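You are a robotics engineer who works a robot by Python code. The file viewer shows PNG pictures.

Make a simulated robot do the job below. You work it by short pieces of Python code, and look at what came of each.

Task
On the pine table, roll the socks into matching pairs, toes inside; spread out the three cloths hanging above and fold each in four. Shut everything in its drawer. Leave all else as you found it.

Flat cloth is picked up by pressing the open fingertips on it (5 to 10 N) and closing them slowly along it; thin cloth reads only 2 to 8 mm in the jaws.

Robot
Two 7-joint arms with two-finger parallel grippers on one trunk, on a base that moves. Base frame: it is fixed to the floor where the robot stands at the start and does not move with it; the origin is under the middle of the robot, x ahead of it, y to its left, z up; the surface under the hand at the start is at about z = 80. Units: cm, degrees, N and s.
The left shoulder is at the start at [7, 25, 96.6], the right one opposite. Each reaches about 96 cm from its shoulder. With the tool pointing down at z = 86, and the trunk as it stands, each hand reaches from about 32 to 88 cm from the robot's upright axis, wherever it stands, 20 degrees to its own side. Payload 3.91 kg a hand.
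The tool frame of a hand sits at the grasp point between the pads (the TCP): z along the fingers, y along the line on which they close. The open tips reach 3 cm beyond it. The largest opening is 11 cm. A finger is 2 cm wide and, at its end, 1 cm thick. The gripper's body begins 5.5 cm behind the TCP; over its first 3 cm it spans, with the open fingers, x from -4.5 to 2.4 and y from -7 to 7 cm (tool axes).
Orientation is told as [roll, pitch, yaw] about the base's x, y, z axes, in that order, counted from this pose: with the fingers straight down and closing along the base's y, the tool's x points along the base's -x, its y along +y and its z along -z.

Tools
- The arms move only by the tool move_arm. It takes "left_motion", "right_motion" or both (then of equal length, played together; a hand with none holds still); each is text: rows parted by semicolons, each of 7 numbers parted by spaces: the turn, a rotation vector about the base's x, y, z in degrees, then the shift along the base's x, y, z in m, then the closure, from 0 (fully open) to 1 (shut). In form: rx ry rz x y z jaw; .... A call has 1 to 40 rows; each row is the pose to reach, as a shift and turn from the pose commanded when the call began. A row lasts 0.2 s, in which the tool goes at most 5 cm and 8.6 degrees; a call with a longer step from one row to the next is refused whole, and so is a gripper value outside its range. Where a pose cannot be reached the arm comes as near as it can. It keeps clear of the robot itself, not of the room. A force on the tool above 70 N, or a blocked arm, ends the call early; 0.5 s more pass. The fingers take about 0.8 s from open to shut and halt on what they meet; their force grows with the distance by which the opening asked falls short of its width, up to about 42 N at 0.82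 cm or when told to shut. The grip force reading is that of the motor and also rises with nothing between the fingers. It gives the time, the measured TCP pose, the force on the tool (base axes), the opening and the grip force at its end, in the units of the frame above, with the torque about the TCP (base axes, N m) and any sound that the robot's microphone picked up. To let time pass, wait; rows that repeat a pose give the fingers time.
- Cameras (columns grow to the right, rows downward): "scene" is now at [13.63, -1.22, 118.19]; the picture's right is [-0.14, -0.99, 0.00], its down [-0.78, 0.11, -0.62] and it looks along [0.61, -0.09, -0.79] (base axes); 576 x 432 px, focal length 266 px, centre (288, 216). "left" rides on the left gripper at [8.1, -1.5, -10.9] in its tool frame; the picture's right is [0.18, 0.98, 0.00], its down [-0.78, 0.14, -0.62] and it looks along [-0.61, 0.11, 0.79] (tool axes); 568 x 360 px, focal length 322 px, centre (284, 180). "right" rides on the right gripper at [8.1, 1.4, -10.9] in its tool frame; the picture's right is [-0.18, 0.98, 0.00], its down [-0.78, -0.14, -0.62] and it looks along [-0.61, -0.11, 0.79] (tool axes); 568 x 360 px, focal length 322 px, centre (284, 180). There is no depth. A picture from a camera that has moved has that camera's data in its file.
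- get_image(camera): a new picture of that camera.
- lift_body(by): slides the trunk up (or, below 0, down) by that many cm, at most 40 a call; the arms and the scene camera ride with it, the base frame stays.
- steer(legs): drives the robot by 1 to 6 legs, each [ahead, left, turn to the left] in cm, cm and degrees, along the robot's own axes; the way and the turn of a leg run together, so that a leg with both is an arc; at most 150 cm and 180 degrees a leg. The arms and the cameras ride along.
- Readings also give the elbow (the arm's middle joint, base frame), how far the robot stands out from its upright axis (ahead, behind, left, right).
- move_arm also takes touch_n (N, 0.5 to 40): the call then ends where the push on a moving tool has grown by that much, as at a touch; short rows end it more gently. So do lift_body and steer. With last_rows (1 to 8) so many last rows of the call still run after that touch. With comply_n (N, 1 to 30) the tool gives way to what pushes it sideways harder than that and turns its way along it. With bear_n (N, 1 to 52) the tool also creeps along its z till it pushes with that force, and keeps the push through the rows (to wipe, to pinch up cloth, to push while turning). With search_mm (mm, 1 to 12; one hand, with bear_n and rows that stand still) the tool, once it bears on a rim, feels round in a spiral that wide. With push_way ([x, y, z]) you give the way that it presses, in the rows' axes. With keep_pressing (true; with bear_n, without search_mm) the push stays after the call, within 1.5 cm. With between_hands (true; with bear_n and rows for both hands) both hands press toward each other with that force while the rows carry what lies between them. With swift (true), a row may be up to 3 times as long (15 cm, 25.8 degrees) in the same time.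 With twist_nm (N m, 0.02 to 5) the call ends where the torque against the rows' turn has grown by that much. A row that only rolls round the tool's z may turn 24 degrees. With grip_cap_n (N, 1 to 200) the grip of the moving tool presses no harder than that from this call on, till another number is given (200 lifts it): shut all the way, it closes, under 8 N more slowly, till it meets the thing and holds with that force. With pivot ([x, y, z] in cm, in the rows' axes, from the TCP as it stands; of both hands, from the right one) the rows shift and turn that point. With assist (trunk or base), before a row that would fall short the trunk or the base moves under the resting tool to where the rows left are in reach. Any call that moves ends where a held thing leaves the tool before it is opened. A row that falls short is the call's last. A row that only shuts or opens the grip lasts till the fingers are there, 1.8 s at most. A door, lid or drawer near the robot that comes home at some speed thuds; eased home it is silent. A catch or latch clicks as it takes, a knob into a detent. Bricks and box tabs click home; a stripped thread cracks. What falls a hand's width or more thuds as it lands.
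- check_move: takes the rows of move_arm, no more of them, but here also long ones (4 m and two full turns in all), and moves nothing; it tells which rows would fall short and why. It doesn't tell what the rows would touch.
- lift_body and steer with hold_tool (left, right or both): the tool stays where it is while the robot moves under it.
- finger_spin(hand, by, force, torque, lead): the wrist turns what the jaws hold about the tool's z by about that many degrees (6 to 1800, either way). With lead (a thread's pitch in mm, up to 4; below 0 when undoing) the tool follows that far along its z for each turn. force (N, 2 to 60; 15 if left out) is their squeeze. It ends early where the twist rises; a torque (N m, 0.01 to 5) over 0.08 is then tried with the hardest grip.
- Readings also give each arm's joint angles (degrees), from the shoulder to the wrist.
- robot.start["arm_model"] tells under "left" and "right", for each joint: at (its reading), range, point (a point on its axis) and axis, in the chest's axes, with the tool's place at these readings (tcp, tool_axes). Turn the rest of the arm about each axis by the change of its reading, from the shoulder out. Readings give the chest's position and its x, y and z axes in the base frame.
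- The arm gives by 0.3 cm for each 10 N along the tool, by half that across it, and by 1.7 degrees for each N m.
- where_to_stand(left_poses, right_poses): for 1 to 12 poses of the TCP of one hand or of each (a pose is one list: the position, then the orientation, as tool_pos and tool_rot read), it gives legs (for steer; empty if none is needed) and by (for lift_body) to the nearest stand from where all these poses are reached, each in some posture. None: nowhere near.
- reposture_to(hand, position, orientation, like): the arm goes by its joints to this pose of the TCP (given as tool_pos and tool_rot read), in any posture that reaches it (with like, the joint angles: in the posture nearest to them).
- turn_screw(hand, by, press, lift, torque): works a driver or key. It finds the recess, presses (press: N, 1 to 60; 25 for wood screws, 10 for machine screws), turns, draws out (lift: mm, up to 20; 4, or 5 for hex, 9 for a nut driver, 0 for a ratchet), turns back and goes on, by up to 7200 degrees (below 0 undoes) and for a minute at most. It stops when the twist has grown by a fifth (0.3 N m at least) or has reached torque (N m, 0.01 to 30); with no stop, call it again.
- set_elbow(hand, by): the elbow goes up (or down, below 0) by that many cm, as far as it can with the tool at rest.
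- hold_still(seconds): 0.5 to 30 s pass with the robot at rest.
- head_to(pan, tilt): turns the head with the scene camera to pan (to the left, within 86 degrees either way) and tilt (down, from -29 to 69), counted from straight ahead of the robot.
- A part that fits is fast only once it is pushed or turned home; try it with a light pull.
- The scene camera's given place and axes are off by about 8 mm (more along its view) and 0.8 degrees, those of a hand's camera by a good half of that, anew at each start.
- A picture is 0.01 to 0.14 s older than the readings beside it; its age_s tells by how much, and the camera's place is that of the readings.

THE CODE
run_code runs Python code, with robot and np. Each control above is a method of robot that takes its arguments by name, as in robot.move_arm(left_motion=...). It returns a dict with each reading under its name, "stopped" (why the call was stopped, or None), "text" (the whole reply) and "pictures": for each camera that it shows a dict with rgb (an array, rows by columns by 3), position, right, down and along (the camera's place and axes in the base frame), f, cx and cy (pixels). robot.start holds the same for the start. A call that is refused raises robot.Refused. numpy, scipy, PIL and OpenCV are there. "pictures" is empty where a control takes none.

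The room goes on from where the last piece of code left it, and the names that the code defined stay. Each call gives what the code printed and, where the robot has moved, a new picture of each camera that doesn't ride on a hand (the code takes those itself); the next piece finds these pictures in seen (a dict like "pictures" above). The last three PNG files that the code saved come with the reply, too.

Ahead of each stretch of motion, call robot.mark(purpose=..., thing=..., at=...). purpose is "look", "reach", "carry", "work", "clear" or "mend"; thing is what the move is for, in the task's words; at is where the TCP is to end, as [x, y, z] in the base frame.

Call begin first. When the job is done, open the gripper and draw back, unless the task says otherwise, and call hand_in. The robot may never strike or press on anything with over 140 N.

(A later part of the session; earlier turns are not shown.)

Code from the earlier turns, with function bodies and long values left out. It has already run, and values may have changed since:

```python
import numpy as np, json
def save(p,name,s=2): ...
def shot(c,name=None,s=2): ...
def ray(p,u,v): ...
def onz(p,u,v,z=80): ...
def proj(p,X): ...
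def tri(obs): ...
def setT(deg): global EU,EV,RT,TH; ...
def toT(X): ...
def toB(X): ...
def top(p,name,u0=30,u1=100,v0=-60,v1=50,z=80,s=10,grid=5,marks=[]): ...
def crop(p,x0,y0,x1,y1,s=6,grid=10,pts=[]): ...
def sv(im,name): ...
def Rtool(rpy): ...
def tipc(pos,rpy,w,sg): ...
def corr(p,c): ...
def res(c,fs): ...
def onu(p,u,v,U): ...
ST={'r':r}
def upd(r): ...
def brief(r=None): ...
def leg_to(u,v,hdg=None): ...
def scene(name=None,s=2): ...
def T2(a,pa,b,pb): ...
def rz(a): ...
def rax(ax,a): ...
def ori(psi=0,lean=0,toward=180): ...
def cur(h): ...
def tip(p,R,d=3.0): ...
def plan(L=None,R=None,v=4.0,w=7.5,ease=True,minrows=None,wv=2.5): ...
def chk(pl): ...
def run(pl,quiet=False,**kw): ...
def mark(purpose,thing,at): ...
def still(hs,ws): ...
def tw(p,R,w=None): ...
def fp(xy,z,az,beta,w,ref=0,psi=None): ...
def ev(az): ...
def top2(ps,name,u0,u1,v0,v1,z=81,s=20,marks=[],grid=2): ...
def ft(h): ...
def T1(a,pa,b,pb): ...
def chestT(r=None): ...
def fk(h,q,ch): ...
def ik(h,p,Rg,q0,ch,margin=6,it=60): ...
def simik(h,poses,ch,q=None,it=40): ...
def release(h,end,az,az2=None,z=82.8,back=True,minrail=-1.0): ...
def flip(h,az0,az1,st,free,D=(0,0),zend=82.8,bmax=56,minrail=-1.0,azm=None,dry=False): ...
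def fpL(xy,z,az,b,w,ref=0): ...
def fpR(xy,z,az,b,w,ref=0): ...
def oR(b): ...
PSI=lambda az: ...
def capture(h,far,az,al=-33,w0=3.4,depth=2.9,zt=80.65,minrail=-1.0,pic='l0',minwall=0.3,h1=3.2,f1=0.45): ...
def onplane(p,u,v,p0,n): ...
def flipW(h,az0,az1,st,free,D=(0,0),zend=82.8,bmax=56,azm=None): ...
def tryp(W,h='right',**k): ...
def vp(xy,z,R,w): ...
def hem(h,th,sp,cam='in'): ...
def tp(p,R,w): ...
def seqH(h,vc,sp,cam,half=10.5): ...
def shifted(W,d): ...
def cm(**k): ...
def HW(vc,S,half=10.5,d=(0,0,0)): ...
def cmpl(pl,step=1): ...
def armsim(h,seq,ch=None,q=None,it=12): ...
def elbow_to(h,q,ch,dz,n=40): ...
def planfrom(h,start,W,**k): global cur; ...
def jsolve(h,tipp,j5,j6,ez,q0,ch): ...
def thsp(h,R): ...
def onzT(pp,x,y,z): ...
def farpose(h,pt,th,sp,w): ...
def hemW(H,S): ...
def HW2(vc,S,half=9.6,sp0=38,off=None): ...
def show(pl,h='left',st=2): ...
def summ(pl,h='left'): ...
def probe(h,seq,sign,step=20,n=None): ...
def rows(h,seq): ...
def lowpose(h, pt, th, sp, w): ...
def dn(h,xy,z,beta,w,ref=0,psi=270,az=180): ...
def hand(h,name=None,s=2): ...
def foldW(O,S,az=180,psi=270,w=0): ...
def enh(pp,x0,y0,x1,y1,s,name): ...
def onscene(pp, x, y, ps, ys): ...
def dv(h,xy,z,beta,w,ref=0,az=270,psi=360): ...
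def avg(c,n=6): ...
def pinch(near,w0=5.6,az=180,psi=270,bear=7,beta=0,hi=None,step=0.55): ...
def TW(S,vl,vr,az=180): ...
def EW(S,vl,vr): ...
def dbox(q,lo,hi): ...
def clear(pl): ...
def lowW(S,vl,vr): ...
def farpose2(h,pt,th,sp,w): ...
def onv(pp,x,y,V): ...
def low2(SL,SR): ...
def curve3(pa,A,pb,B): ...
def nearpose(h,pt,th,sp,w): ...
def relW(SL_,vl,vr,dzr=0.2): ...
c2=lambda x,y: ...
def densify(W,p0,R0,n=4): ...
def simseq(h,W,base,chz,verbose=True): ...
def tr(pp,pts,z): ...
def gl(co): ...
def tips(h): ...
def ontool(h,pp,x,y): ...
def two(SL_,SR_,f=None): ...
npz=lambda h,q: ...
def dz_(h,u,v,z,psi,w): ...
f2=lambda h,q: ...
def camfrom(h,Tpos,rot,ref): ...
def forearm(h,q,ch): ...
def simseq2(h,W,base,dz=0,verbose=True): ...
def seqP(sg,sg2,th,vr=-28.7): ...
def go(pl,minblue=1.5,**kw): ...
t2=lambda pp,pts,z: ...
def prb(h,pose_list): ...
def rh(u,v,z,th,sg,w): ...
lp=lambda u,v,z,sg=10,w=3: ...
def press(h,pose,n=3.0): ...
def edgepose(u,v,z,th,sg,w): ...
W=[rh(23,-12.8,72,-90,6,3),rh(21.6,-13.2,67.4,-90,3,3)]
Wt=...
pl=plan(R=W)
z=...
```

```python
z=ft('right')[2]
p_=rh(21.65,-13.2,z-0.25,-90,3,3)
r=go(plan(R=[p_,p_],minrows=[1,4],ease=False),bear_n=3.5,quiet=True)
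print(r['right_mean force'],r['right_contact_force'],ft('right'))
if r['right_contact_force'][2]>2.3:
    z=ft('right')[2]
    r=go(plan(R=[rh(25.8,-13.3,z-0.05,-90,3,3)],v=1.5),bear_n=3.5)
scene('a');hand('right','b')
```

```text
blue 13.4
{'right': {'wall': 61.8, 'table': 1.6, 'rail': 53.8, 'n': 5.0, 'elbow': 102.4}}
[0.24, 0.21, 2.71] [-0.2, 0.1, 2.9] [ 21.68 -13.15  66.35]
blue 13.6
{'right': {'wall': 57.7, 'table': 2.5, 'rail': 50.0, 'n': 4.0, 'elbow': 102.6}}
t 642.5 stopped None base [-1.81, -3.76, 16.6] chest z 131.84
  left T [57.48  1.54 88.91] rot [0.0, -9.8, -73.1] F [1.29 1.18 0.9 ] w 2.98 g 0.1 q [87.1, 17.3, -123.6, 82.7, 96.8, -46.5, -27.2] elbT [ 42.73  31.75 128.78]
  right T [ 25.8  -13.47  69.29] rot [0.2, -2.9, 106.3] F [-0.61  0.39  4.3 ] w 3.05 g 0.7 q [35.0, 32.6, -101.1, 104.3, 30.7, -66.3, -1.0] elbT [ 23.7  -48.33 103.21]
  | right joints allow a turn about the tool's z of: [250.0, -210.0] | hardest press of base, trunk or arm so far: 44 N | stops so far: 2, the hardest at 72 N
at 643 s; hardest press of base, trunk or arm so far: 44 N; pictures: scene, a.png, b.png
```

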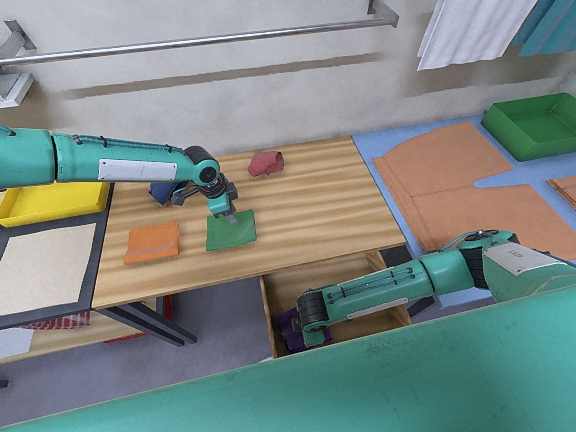

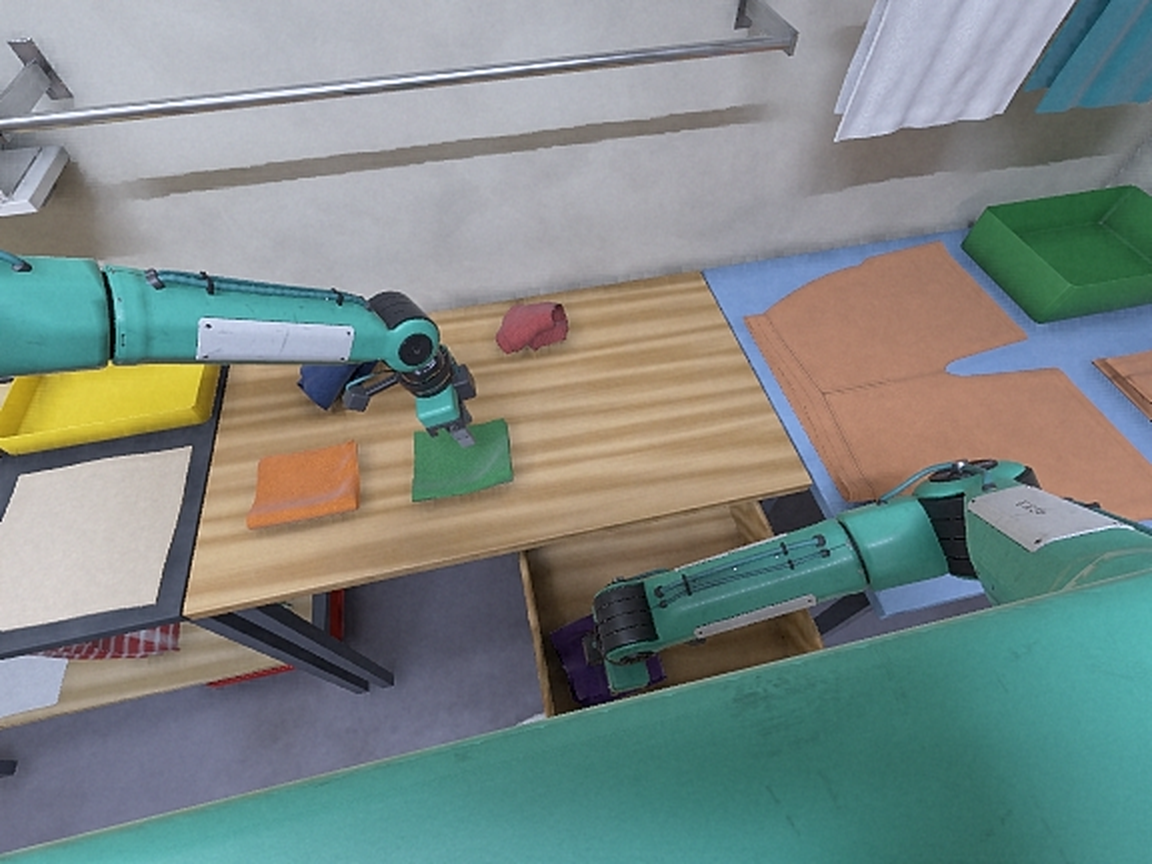

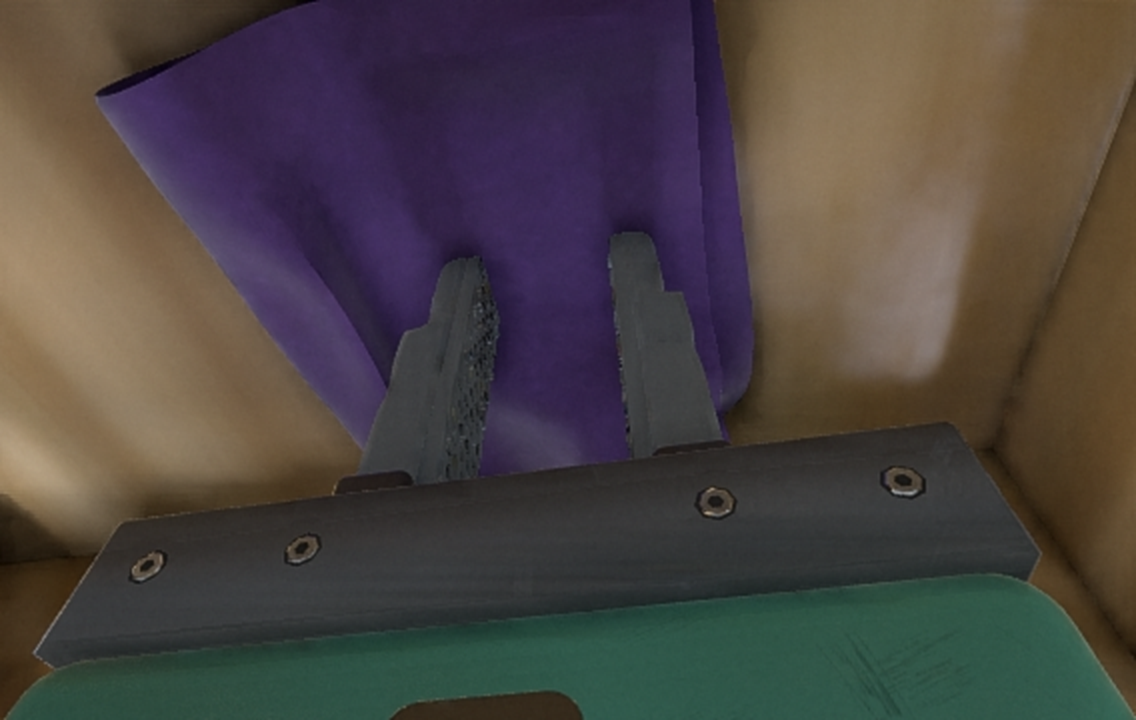

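```python
z=ft('right')[2]
W=[edgepose(27.5,-13.3,z,-86,3,3),edgepose(31.5,-13.3,z,-73,3,3),edgepose(34.8,-13.3,z+0.02,-62,3,3)]
r=go(plan(R=W,v=1.6,w=4.5),bear_n=3.3)
scene('a');hand('right','b')
```

```text
blue 13.6
{'right': {'wall': 51.2, 'table': 1.7, 'rail': 47.5, 'n': 9.0, 'elbow': 102.8}}
t 644.9 stopped None base [-1.81, -3.76, 16.6] chest z 131.84
  left T [57.5   1.54 88.91] rot [0.0, -9.8, -73.1] F [1.17 1.11 0.7 ] w 2.98 g 0.1 q [87.1, 17.3, -123.6, 82.8, 96.8, -46.5, -27.2] elbT [ 42.76  31.86 128.8 ]
  right T [ 35.63 -13.42  70.29] rot [-28.4, -2.3, 108.0] F [ 0.28  0.23 -0.2 ] w 3.02 g 0.0 q [33.6, 31.8, -99.4, 101.4, -0.4, -66.7, 8.0] elbT [ 23.21 -47.88 102.49]
  | right joints allow a turn about the tool's z of: [250.0, -220.0] | hardest press of base, trunk or arm so far: 44 N | stops so far: 2, the hardest at 72 N
at 645 s; hardest press of base, trunk or arm so far: 44 N; pictures: scene, a.png, b.png
```

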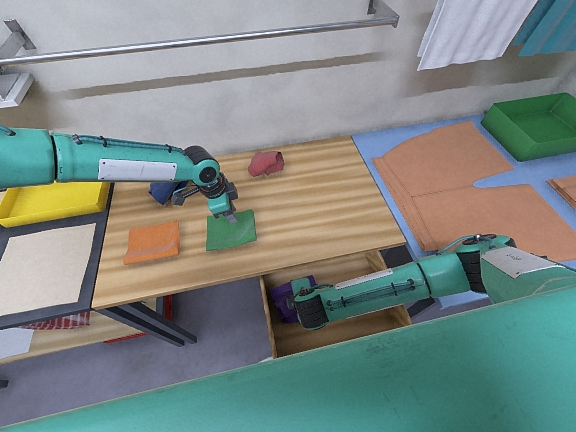

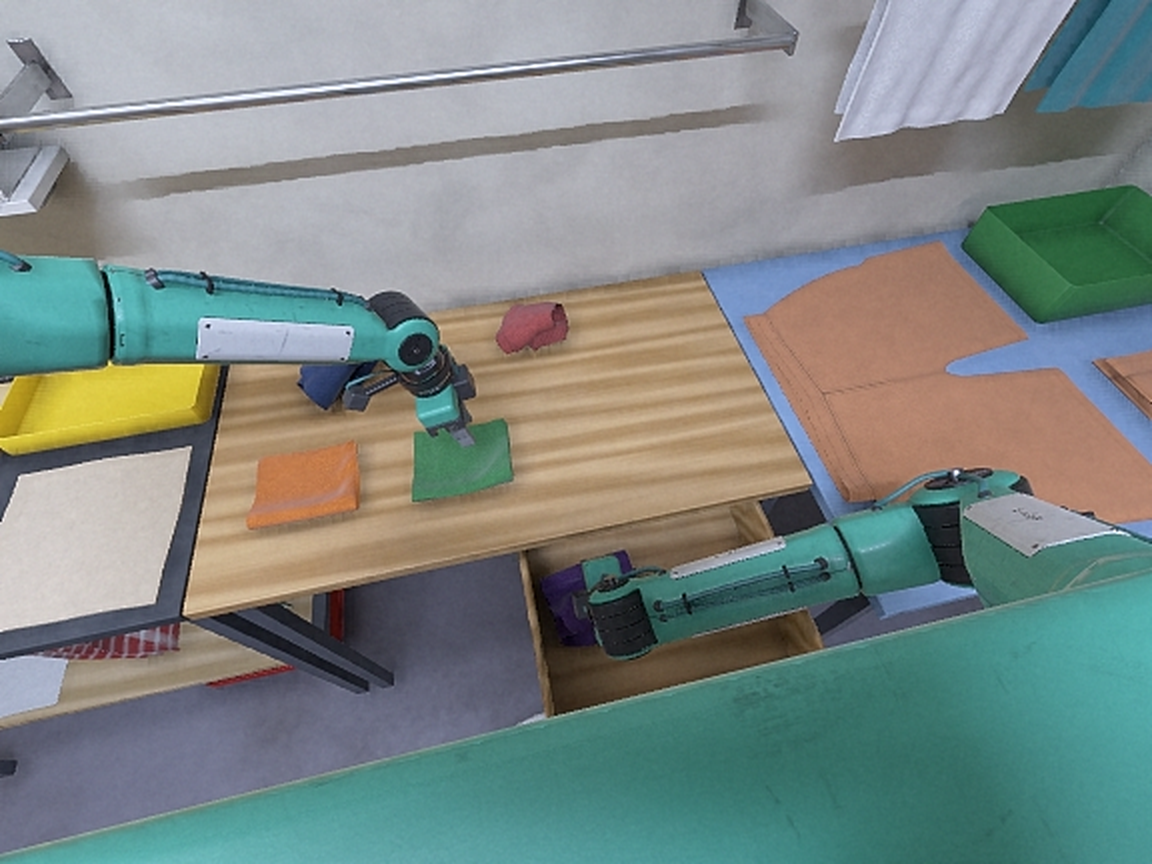

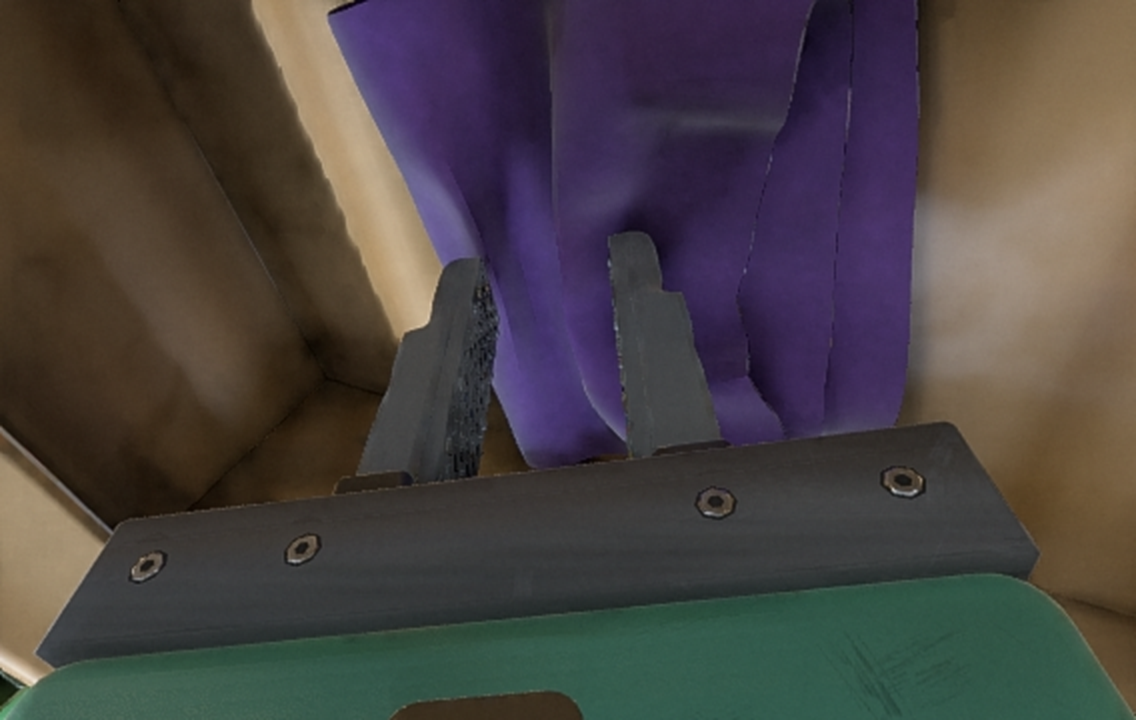

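```python
pr=hand('right');ps=scene()
for nm,(x,y,z) in dict(top=(740,290,66.6),top2=(775,140,66.6),mid=(835,290,66.4),bot=(912,290,66.1),ridge=(556,250,67.8),closed=(440,200,66.8)).items(): print(nm,onzT(pr,x,y,z))
print(tips('right'),ft('right'))
top2([ps,pr],'a',25,50,-26,-2,z=66.5,s=22,grid=2)
sv(crop(pr,200,0,500,240,s=4),'b')
```

```text
top [ 32.68 -13.07  66.6 ]
top2 [ 32.05 -16.64  66.6 ]
mid [ 30.69 -13.25  66.4 ]
bot [ 29.25 -13.27  66.1 ]
ridge [ 36.65 -14.4   67.8 ]
closed [ 40.63 -14.86  66.8 ]
[array([ 35.75, -14.29,  66.9 ]), array([ 38.39, -14.28,  68.33]), array([ 35.71, -12.29,  66.98]), array([ 38.35, -12.28,  68.41])] [ 37.05 -13.29  67.65]
at 645 s; hardest press of base, trunk or arm so far: 44 N; pictures: a.png, b.png
```

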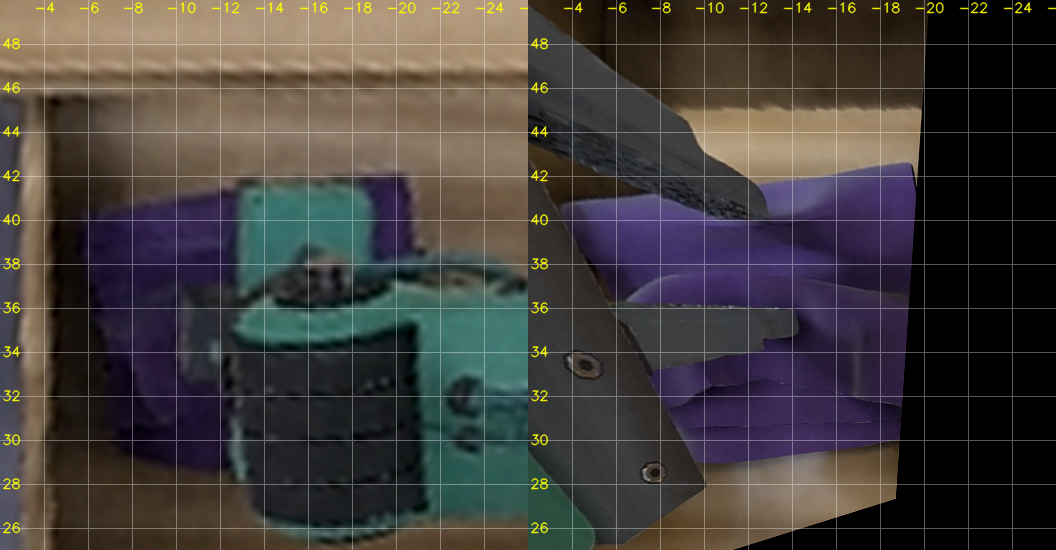

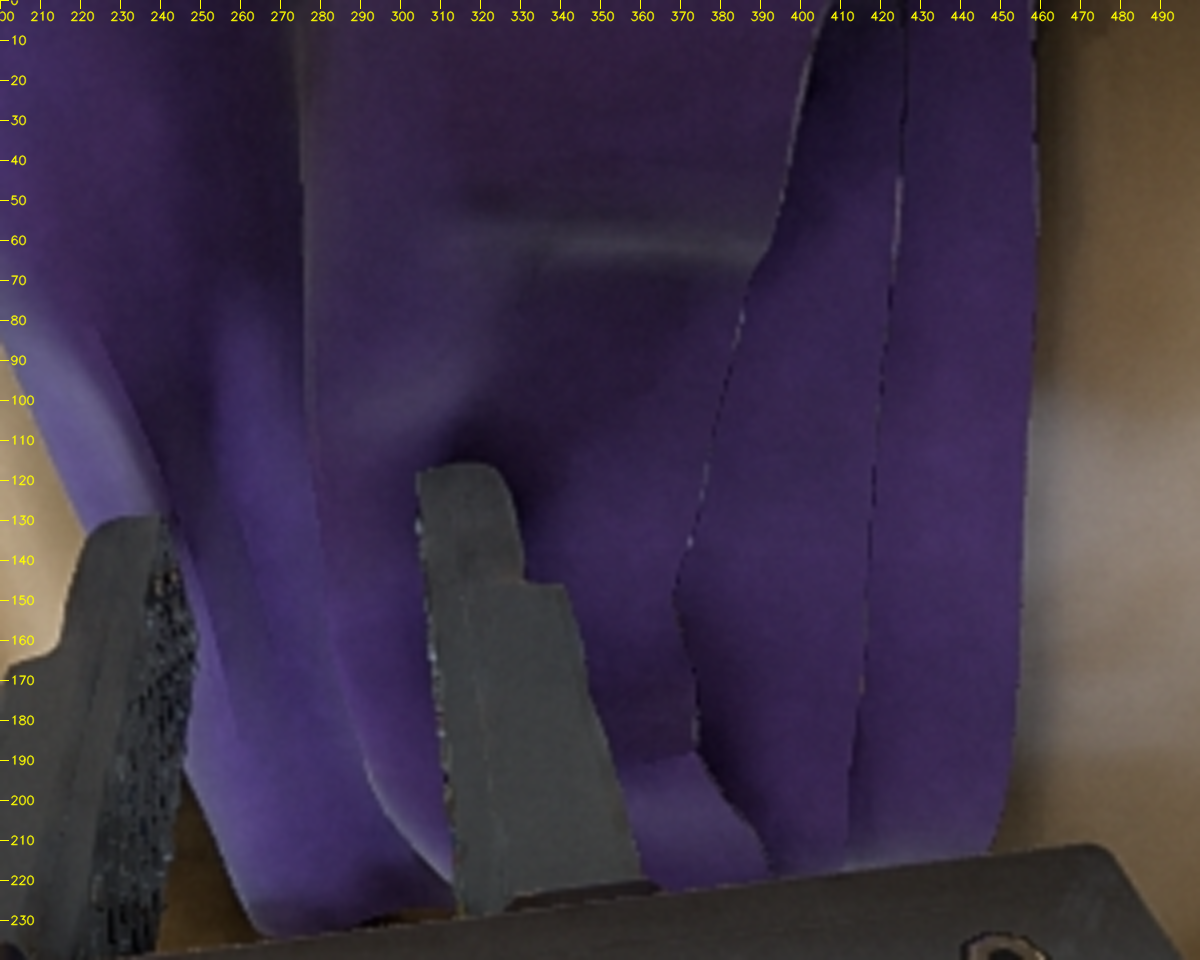

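```python
p0,R_=cur('right')
mark('mend','purple cloth',p0+[-2.3,0,-0.1])
r=go(plan(R=[(p0+[-0.3,0,-0.1],R_,3),(p0+[-2.3,0,-0.1],R_,3)],v=0.8))
pr=hand('right','b');ps=scene()
top2([ps,pr],'a',25,50,-26,-2,z=66.5,s=22,grid=2)
```

```text
blue 13.1
{'right': {'wall': 51.7, 'table': 2.2, 'rail': 48.7, 'n': 4.0, 'elbow': 102.1}}
t 646.8 stopped None base [-1.81, -3.76, 16.6] chest z 131.84
  left T [57.48  1.54 88.91] rot [0.0, -9.8, -73.1] F [1.07 1.14 0.8 ] w 2.98 g 0.0 q [87.1, 17.3, -123.6, 82.8, 96.8, -46.5, -27.2] elbT [ 42.76  31.86 128.8 ]
  right T [ 33.32 -13.52  70.14] rot [-28.5, -2.3, 108.0] F [0.52 0.68 0.6 ] w 3.02 g 0.0 q [31.6, 32.3, -99.9, 103.1, -2.9, -68.1, 9.2] elbT [ 22.09 -48.18 102.01]
  | right joints allow a turn about the tool's z of: [250.0, -220.0] | hardest press of base, trunk or arm so far: 44 N | stops so far: 2, the hardest at 72 N
at 647 s; hardest press of base, trunk or arm so far: 44 N; pictures: scene, b.png, a.png
```

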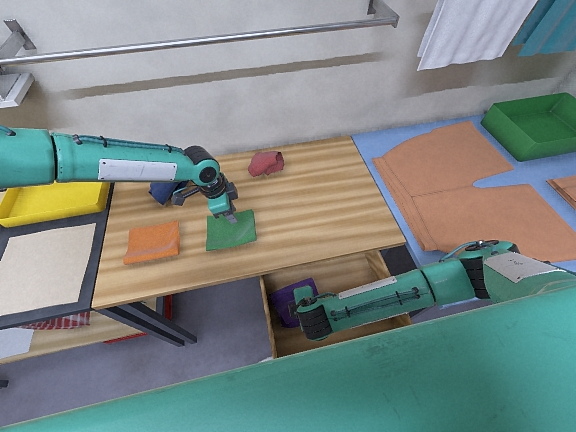

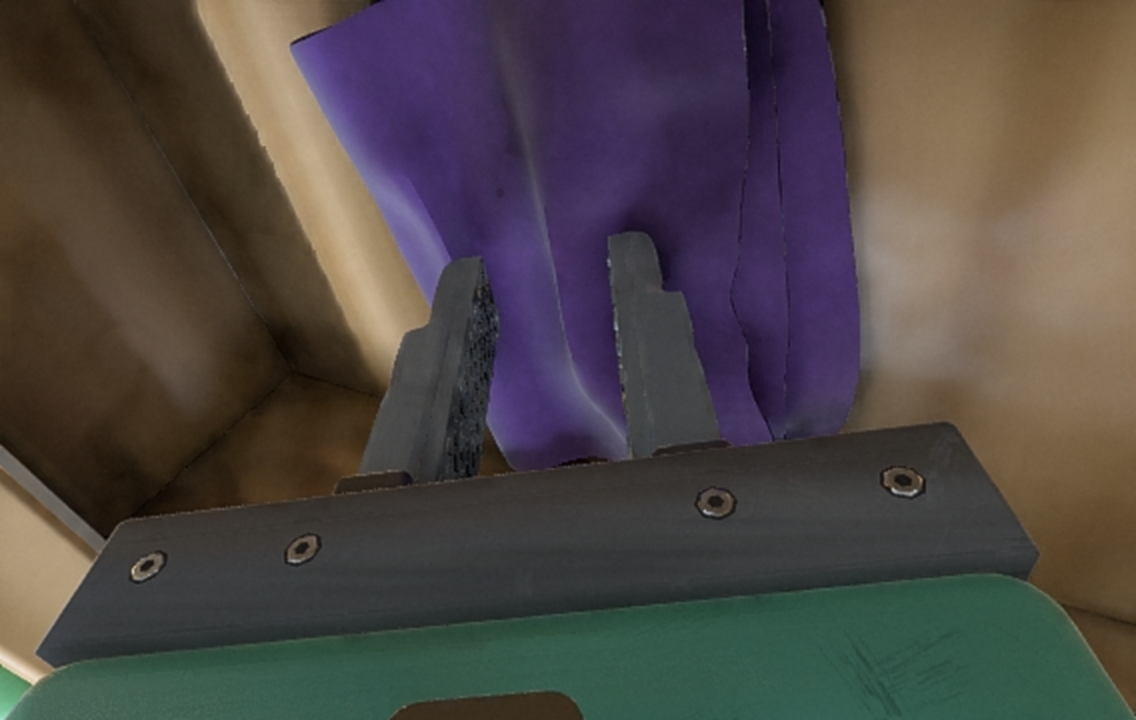

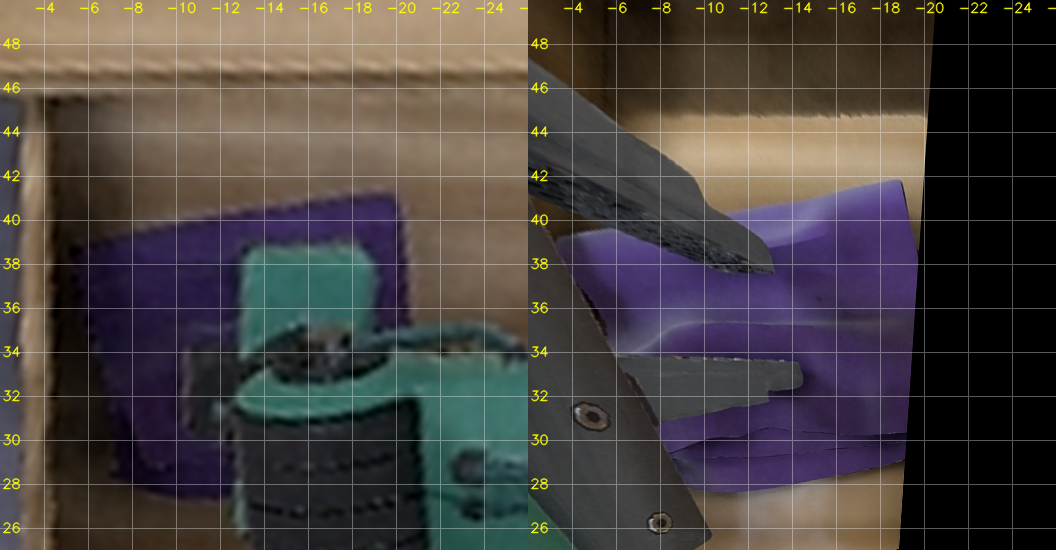

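```python
p0,R_=cur('right')
r=go(plan(R=[(p0+[0,0,0.2],R_,3),(p0+[-1.4,0,0.2],R_,3)],v=0.7,minrows=[1,2]))
pr=hand('right','b');ps=scene()
top2([ps,pr],'a',25,50,-26,-2,z=66.5,s=22,grid=2)
```

```text
blue 12.8
{'right': {'wall': 53.6, 'table': 4.1, 'rail': 50.2, 'n': 4.0, 'elbow': 101.8}}
t 648.0 stopped None base [-1.81, -3.76, 16.6] chest z 131.84
  left T [57.48  1.54 88.92] rot [0.0, -9.8, -73.1] F [1.07 1.14 0.8 ] w 2.98 g 0.0 q [87.1, 17.3, -123.6, 82.8, 96.8, -46.5, -27.2] elbT [ 42.76  31.86 128.8 ]
  right T [ 31.88 -13.5   70.4 ] rot [-28.4, -2.3, 108.0] F [ 0.94  0.34 -0.1 ] w 3.02 g 0.1 q [30.5, 32.7, -100.1, 104.6, -4.3, -69.5, 9.7] elbT [ 21.41 -48.39 101.68]
  | right joints allow a turn about the tool's z of: [250.0, -220.0] | hardest press of base, trunk or arm so far: 44 N | stops so far: 2, the hardest at 72 N
at 648 s; hardest press of base, trunk or arm so far: 44 N; pictures: scene, b.png, a.png
```

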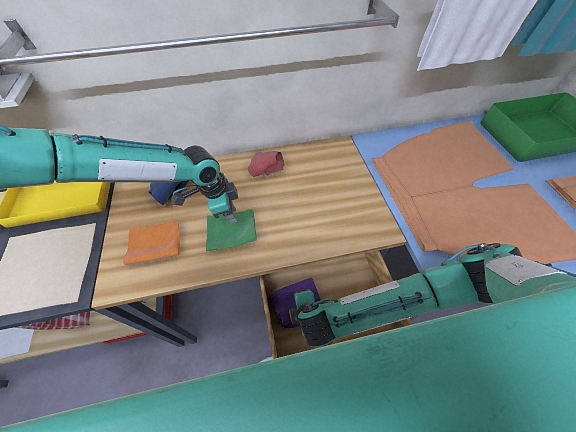

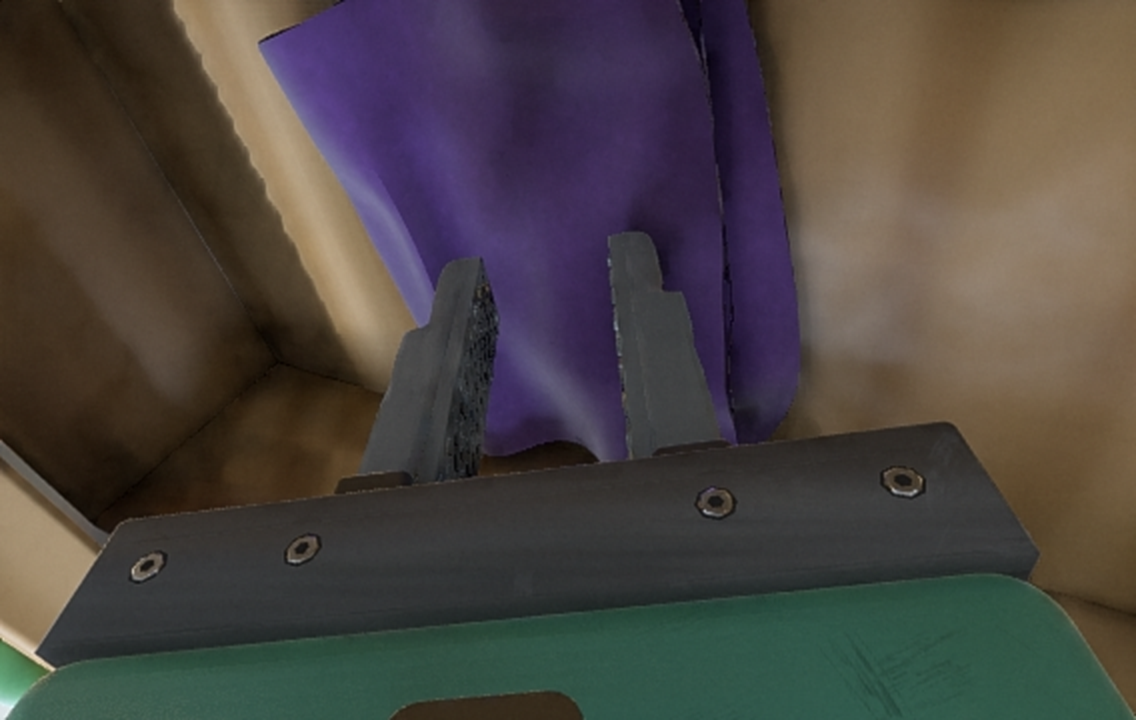

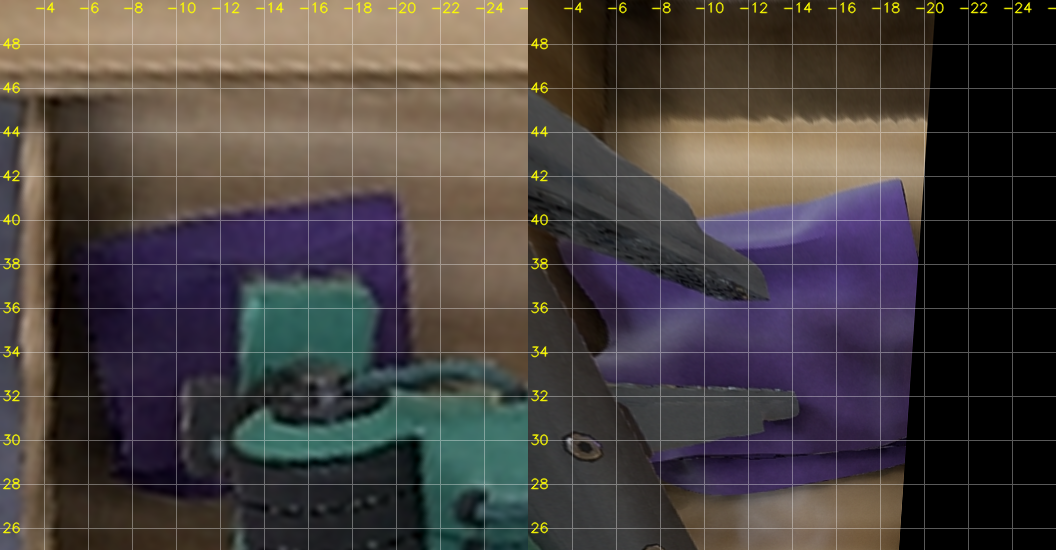

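```python
p0,R_=cur('right')
mark('work','purple cloth',p0+[4.2,0,-0.45])
q=(p0+[0,0,-0.45],R_,3)
r=go(plan(R=[q,q],minrows=[1,3],ease=False),bear_n=3.3,quiet=True)
print(r['right_mean force'],r['right_contact_force'],cur('right')[0]-p0)
if r['right_contact_force'][2]>1.8:
    p1,_=cur('right')
    r=go(plan(R=[(np.array([p0[0]+4.2,p1[1],p1[2]-0.05]),R_,3)],v=1.3),bear_n=3.3)
pr=hand('right','b');ps=scene()
top2([ps,pr],'a',25,50,-26,-2,z=66.5,s=22,grid=2)
```

```text
blue 12.7
{'right': {'wall': 55.0, 'table': 5.0, 'rail': 51.6, 'n': 4.0, 'elbow': 101.6}}
[0.14, -0.55, 7.1] [1.7, 0.9, 5.3] [ 0.01  0.01 -0.35]
blue 12.8
{'right': {'wall': 50.8, 'table': 1.3, 'rail': 48.1, 'n': 5.0, 'elbow': 101.8}}
t 650.5 stopped None base [-1.81, -3.76, 16.6] chest z 131.84
  left T [57.47  1.54 88.93] rot [0.0, -9.8, -73.1] F [1.2  1.21 0.5 ] w 2.98 g 0.0 q [87.2, 17.3, -123.7, 82.9, 96.7, -46.5, -27.1] elbT [ 42.76  31.86 128.8 ]
  right T [ 35.86 -13.56  70.39] rot [-28.4, -2.3, 108.0] F [0.69 0.21 0.3 ] w 3.02 g 0.2 q [32.9, 32.0, -98.1, 101.5, -0.4, -66.5, 6.9] elbT [ 22.9  -47.98 102.4 ]
  | right joints allow a turn about the tool's z of: [250.0, -220.0] | hardest press of base, trunk or arm so far: 44 N | stops so far: 2, the hardest at 72 N
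at 651 s; hardest press of base, trunk or arm so far: 44 N; pictures: scene, b.png, a.png
```

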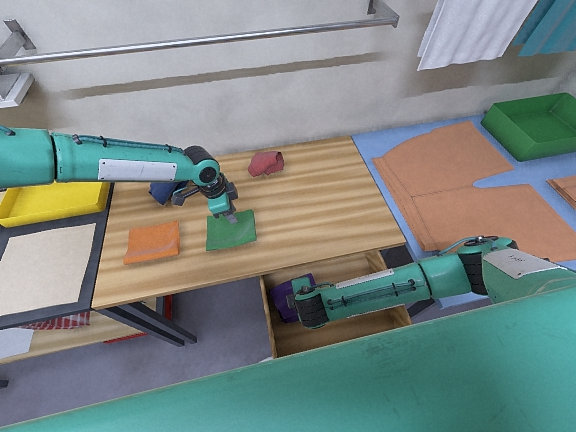

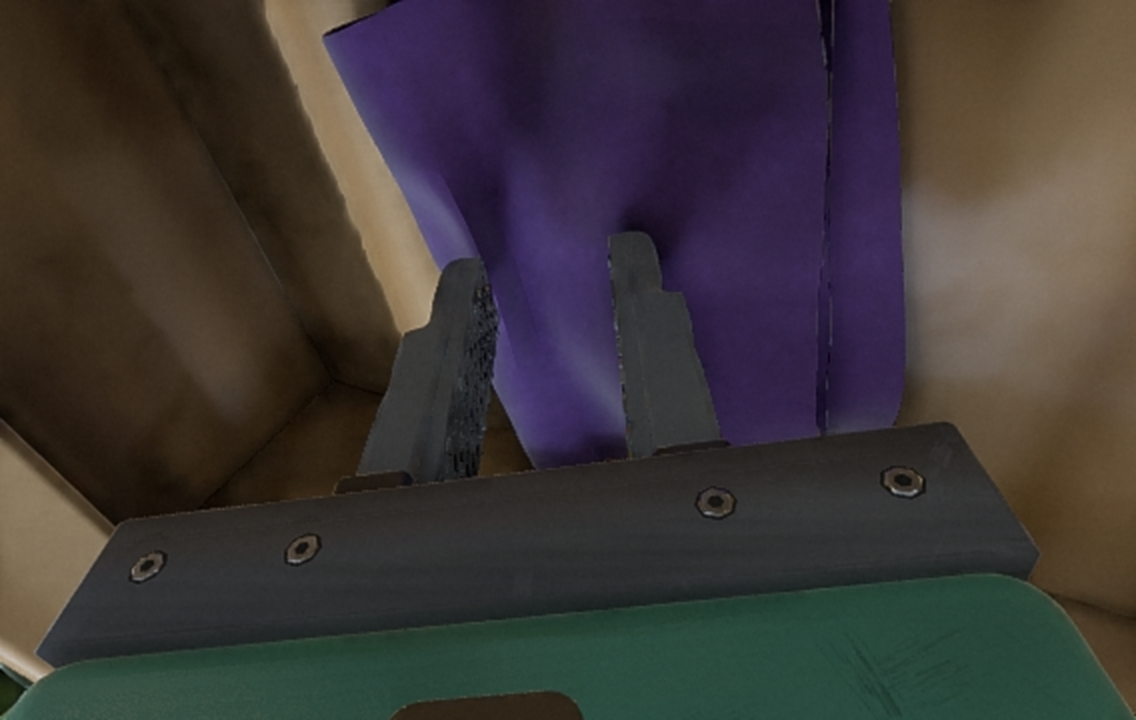

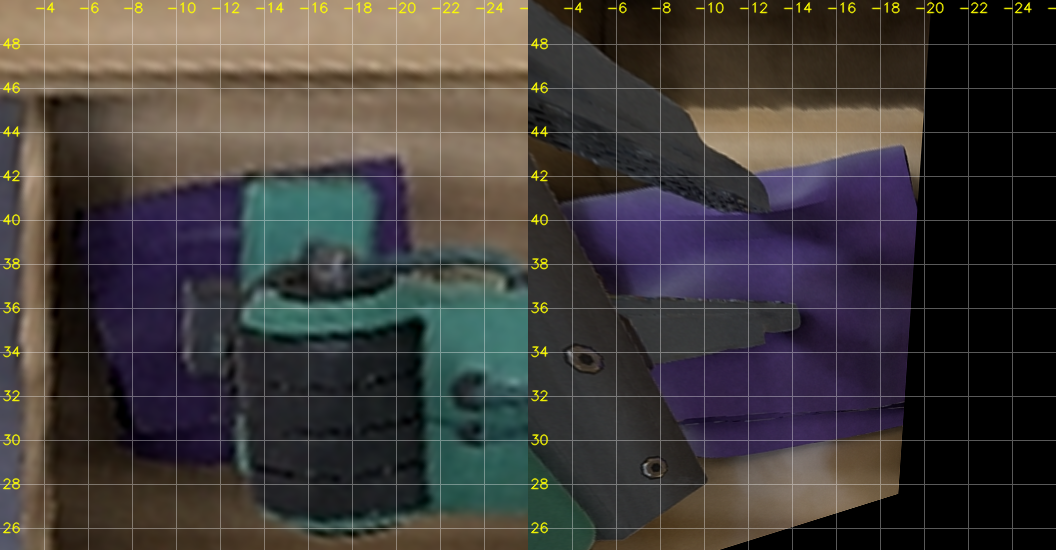

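```python
p0,R_=cur('right')
WR=[(p0+[-0.2,0,1.5],R_,3),rh(33,-11.5,77,-50,3,3.3),rh(34.5,-3,82.3,-22,3,3.8),f2('right',(38.6,3,79.3,-11,3,4.2)),f2('right',(39.8,3,79.1,-10,3,4.2))]
WL=[lp(57.5,1,86),lp(57.7,1.5,85.3),lp(58,2.3,83.8),lp(58.3,2.8,82.0),lp(58.4,2.8,81.3)]
pl=plan(L=WL,R=WR,minrows=[1.5,1,1,1,1.2])
print(summ(pl,'right'),summ(pl,'left'))
mark('reach','green cloth',WR[-1][0])
r=go(pl,quiet=True)
f=press('left',lp(58.4,2.8,80.55))
brief();ps=scene('a');hand('right','b');hand('left','c')
```

```text
end q [  30.    9. -106.   89.  -52.  -93.   18.] elb 97..103 j5 -52..1 maxstep 9 err 0.0 end q [  82.   17. -124.   76.   97.  -44.  -33.] elb 125..129 j5 97..97 maxstep 1 err 0.0
blue 12.1
{'left': {'wall': 25.1, 'table': 9.3, 'rail': 13.8, 'n': 12.0, 'elbow': 125.2}, 'right': {'wall': 51.1, 'table': 1.6, 'rail': 47.4, 'n': 12.0, 'elbow': 96.8}}
{'left': {'wall': 25.1, 'table': 8.5, 'rail': 14.5, 'n': 3.0, 'elbow': 124.5}}
press 0.2 N at tip z 80.78
t 654.6 stopped None base [-1.81, -3.76, 16.6] chest z 131.79
  left T [58.42  3.35 83.73] rot [-0.2, -10.3, -73.1] F [1.21 0.89 0.8 ] w 2.98 g 0.1 q [81.3, 17.3, -123.4, 76.3, 96.7, -44.3, -32.8] elbT [ 42.21  31.8  124.9 ]
  right T [37.18  2.88 81.7 ] rot [-79.9, -0.7, 109.9] F [0.59 0.24 0.3 ] w 4.17 g 0.0 q [29.7, 9.2, -106.2, 89.9, -51.7, -93.5, 17.5] elbT [ 23.29 -32.99  96.99]
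  | left_mean force: [0.89, 1.2, 0.89] | right_mean force: [0.4, 0.48, 0.36] | left joints allow a turn about the tool's z of: [140.0, -210.0] | hardest press of base, trunk or arm so far: 44 N | stops so far: 2, the hardest at 72 N
at 655 s; hardest press of base, trunk or arm so far: 44 N; pictures: scene, a.png, b.png, c.png
```

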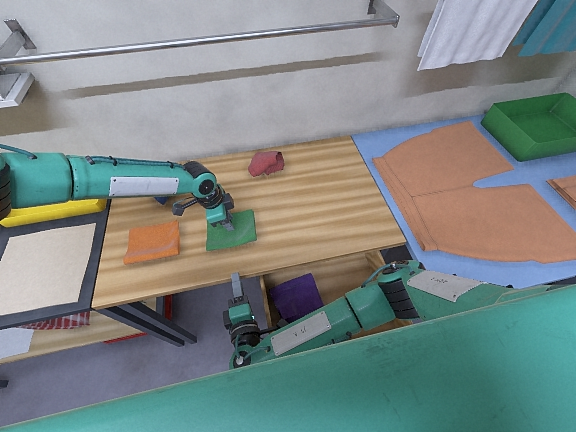

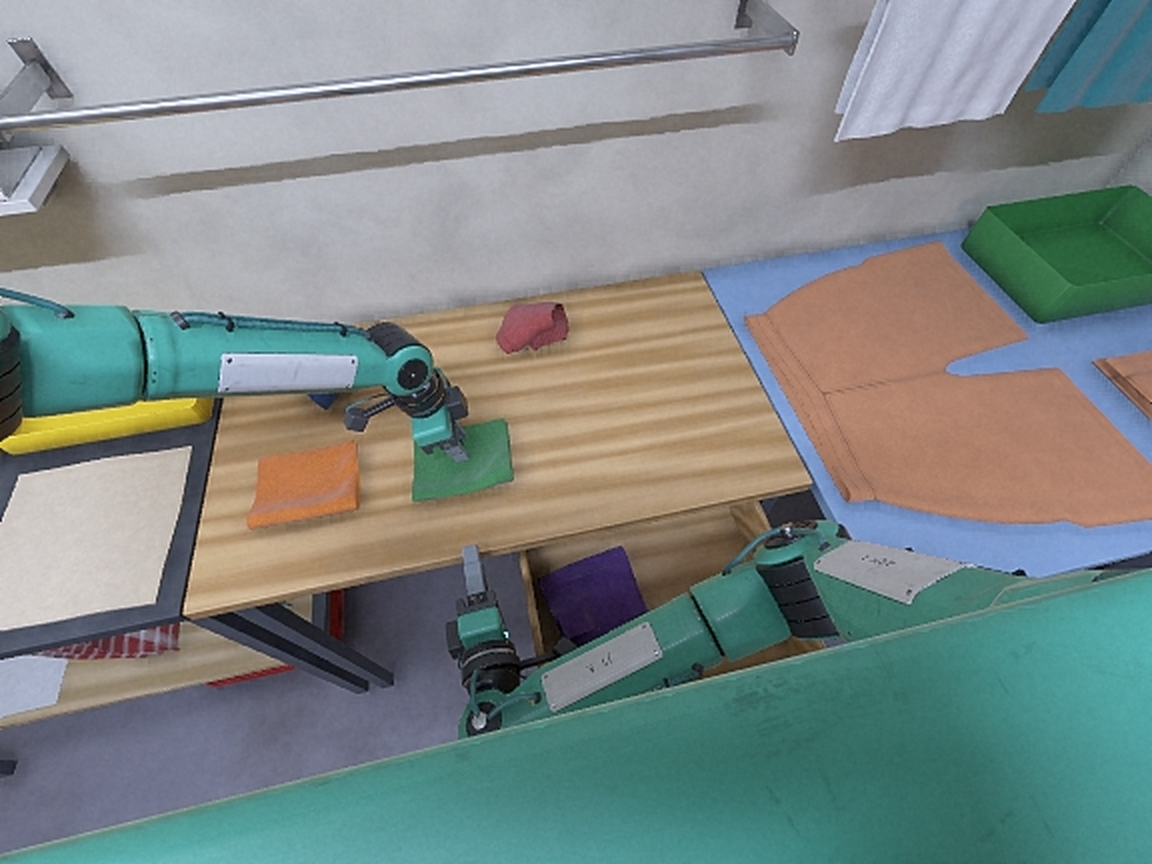

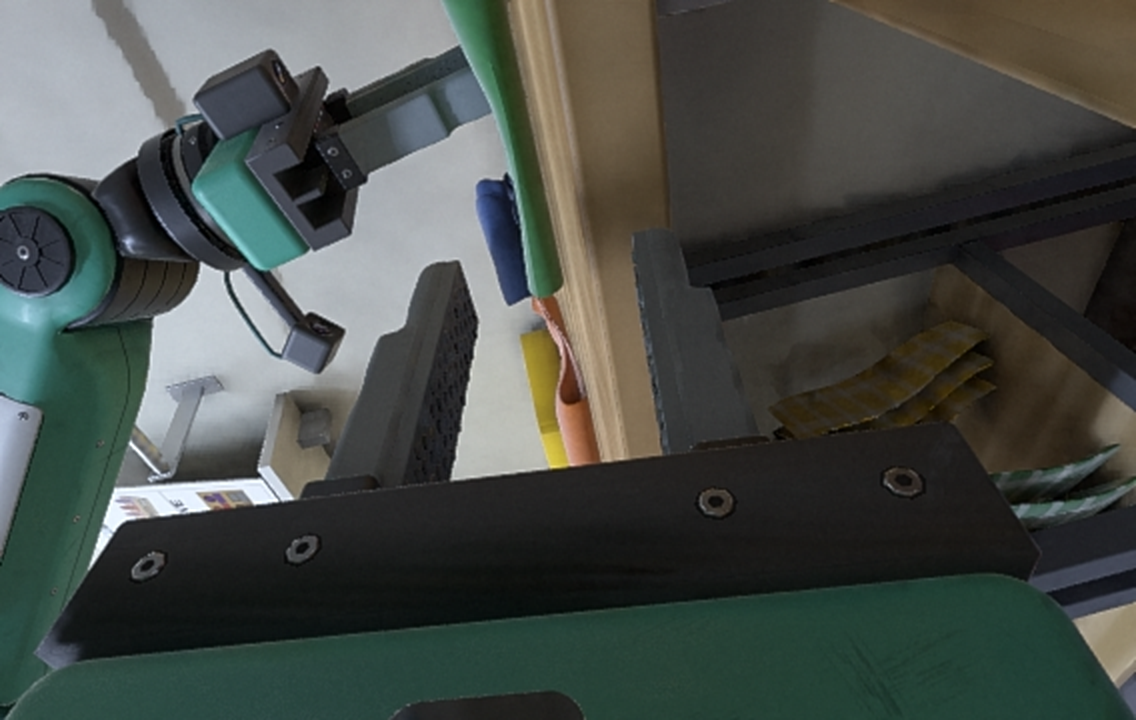

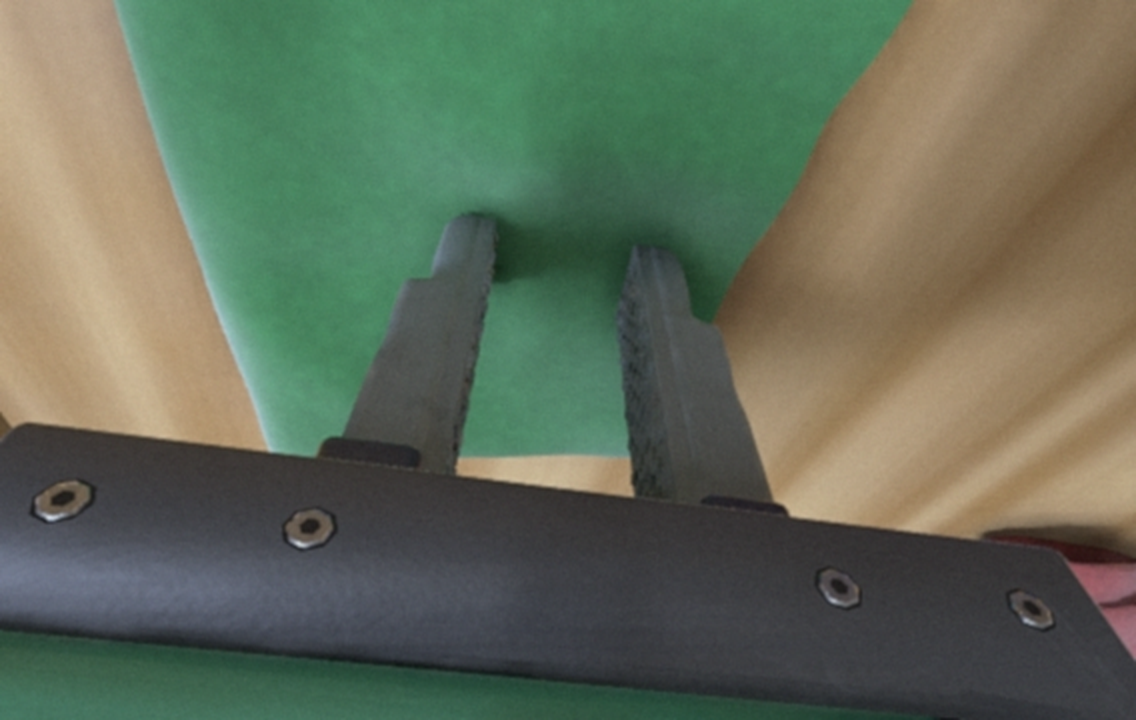

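```python
def press2(h,pose,n=3.0,rows_=4):
    r=go(plan(**{h[0].upper():[pose,pose]},minrows=[1,rows_-1],ease=False),bear_n=n,quiet=True)
    print('press',r[h+'_mean force'],r[h+'_contact_force'],'tip',ft(h));return r[h+'_contact_force'][2]
mark('work','green cloth',lp(45,2.9,80.55)[0])
f=press2('left',lp(58.4,2.8,80.52))-0.8
if f>1.6:
    z=ft('left')[2]
    r=go(plan(L=[lp(45.0,2.9,z-0.05)],v=1.7),bear_n=3)
ps=scene('a');pr=hand('right','b');hand('left','c')
```

```text
{'left': {'wall': 25.1, 'table': 8.5, 'rail': 14.5, 'n': 4.0, 'elbow': 124.4}}
press [0.59, 1.73, 3.06] [0.7, 1.8, 3.4] tip [58.38  2.82 80.6 ]
{'left': {'wall': 26.1, 'table': 8.5, 'rail': 15.5, 'n': 9.0, 'elbow': 124.9}}
t 657.8 stopped None base [-1.81, -3.76, 16.6] chest z 131.79
  left T [44.98  3.45 83.5 ] rot [0.0, -9.7, -73.6] F [1.51 1.22 3.1 ] w 2.98 g 0.2 q [83.1, 21.9, -128.9, 100.8, 73.1, -41.6, -3.2] elbT [ 41.5   34.94 126.01]
  right T [37.17  2.89 81.7 ] rot [-79.9, -0.7, 109.9] F [0.37 0.2  0.3 ] w 4.17 g 0.1 q [29.7, 9.2, -106.2, 89.8, -51.6, -93.4, 17.5] elbT [ 23.29 -32.99  96.99]
  | left joints allow a turn about the tool's z of: [170.0, -190.0] | hardest press of base, trunk or arm so far: 44 N | stops so far: 2, the hardest at 72 N
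at 658 s; hardest press of base, trunk or arm so far: 44 N; pictures: scene, a.png, b.png, c.png
```

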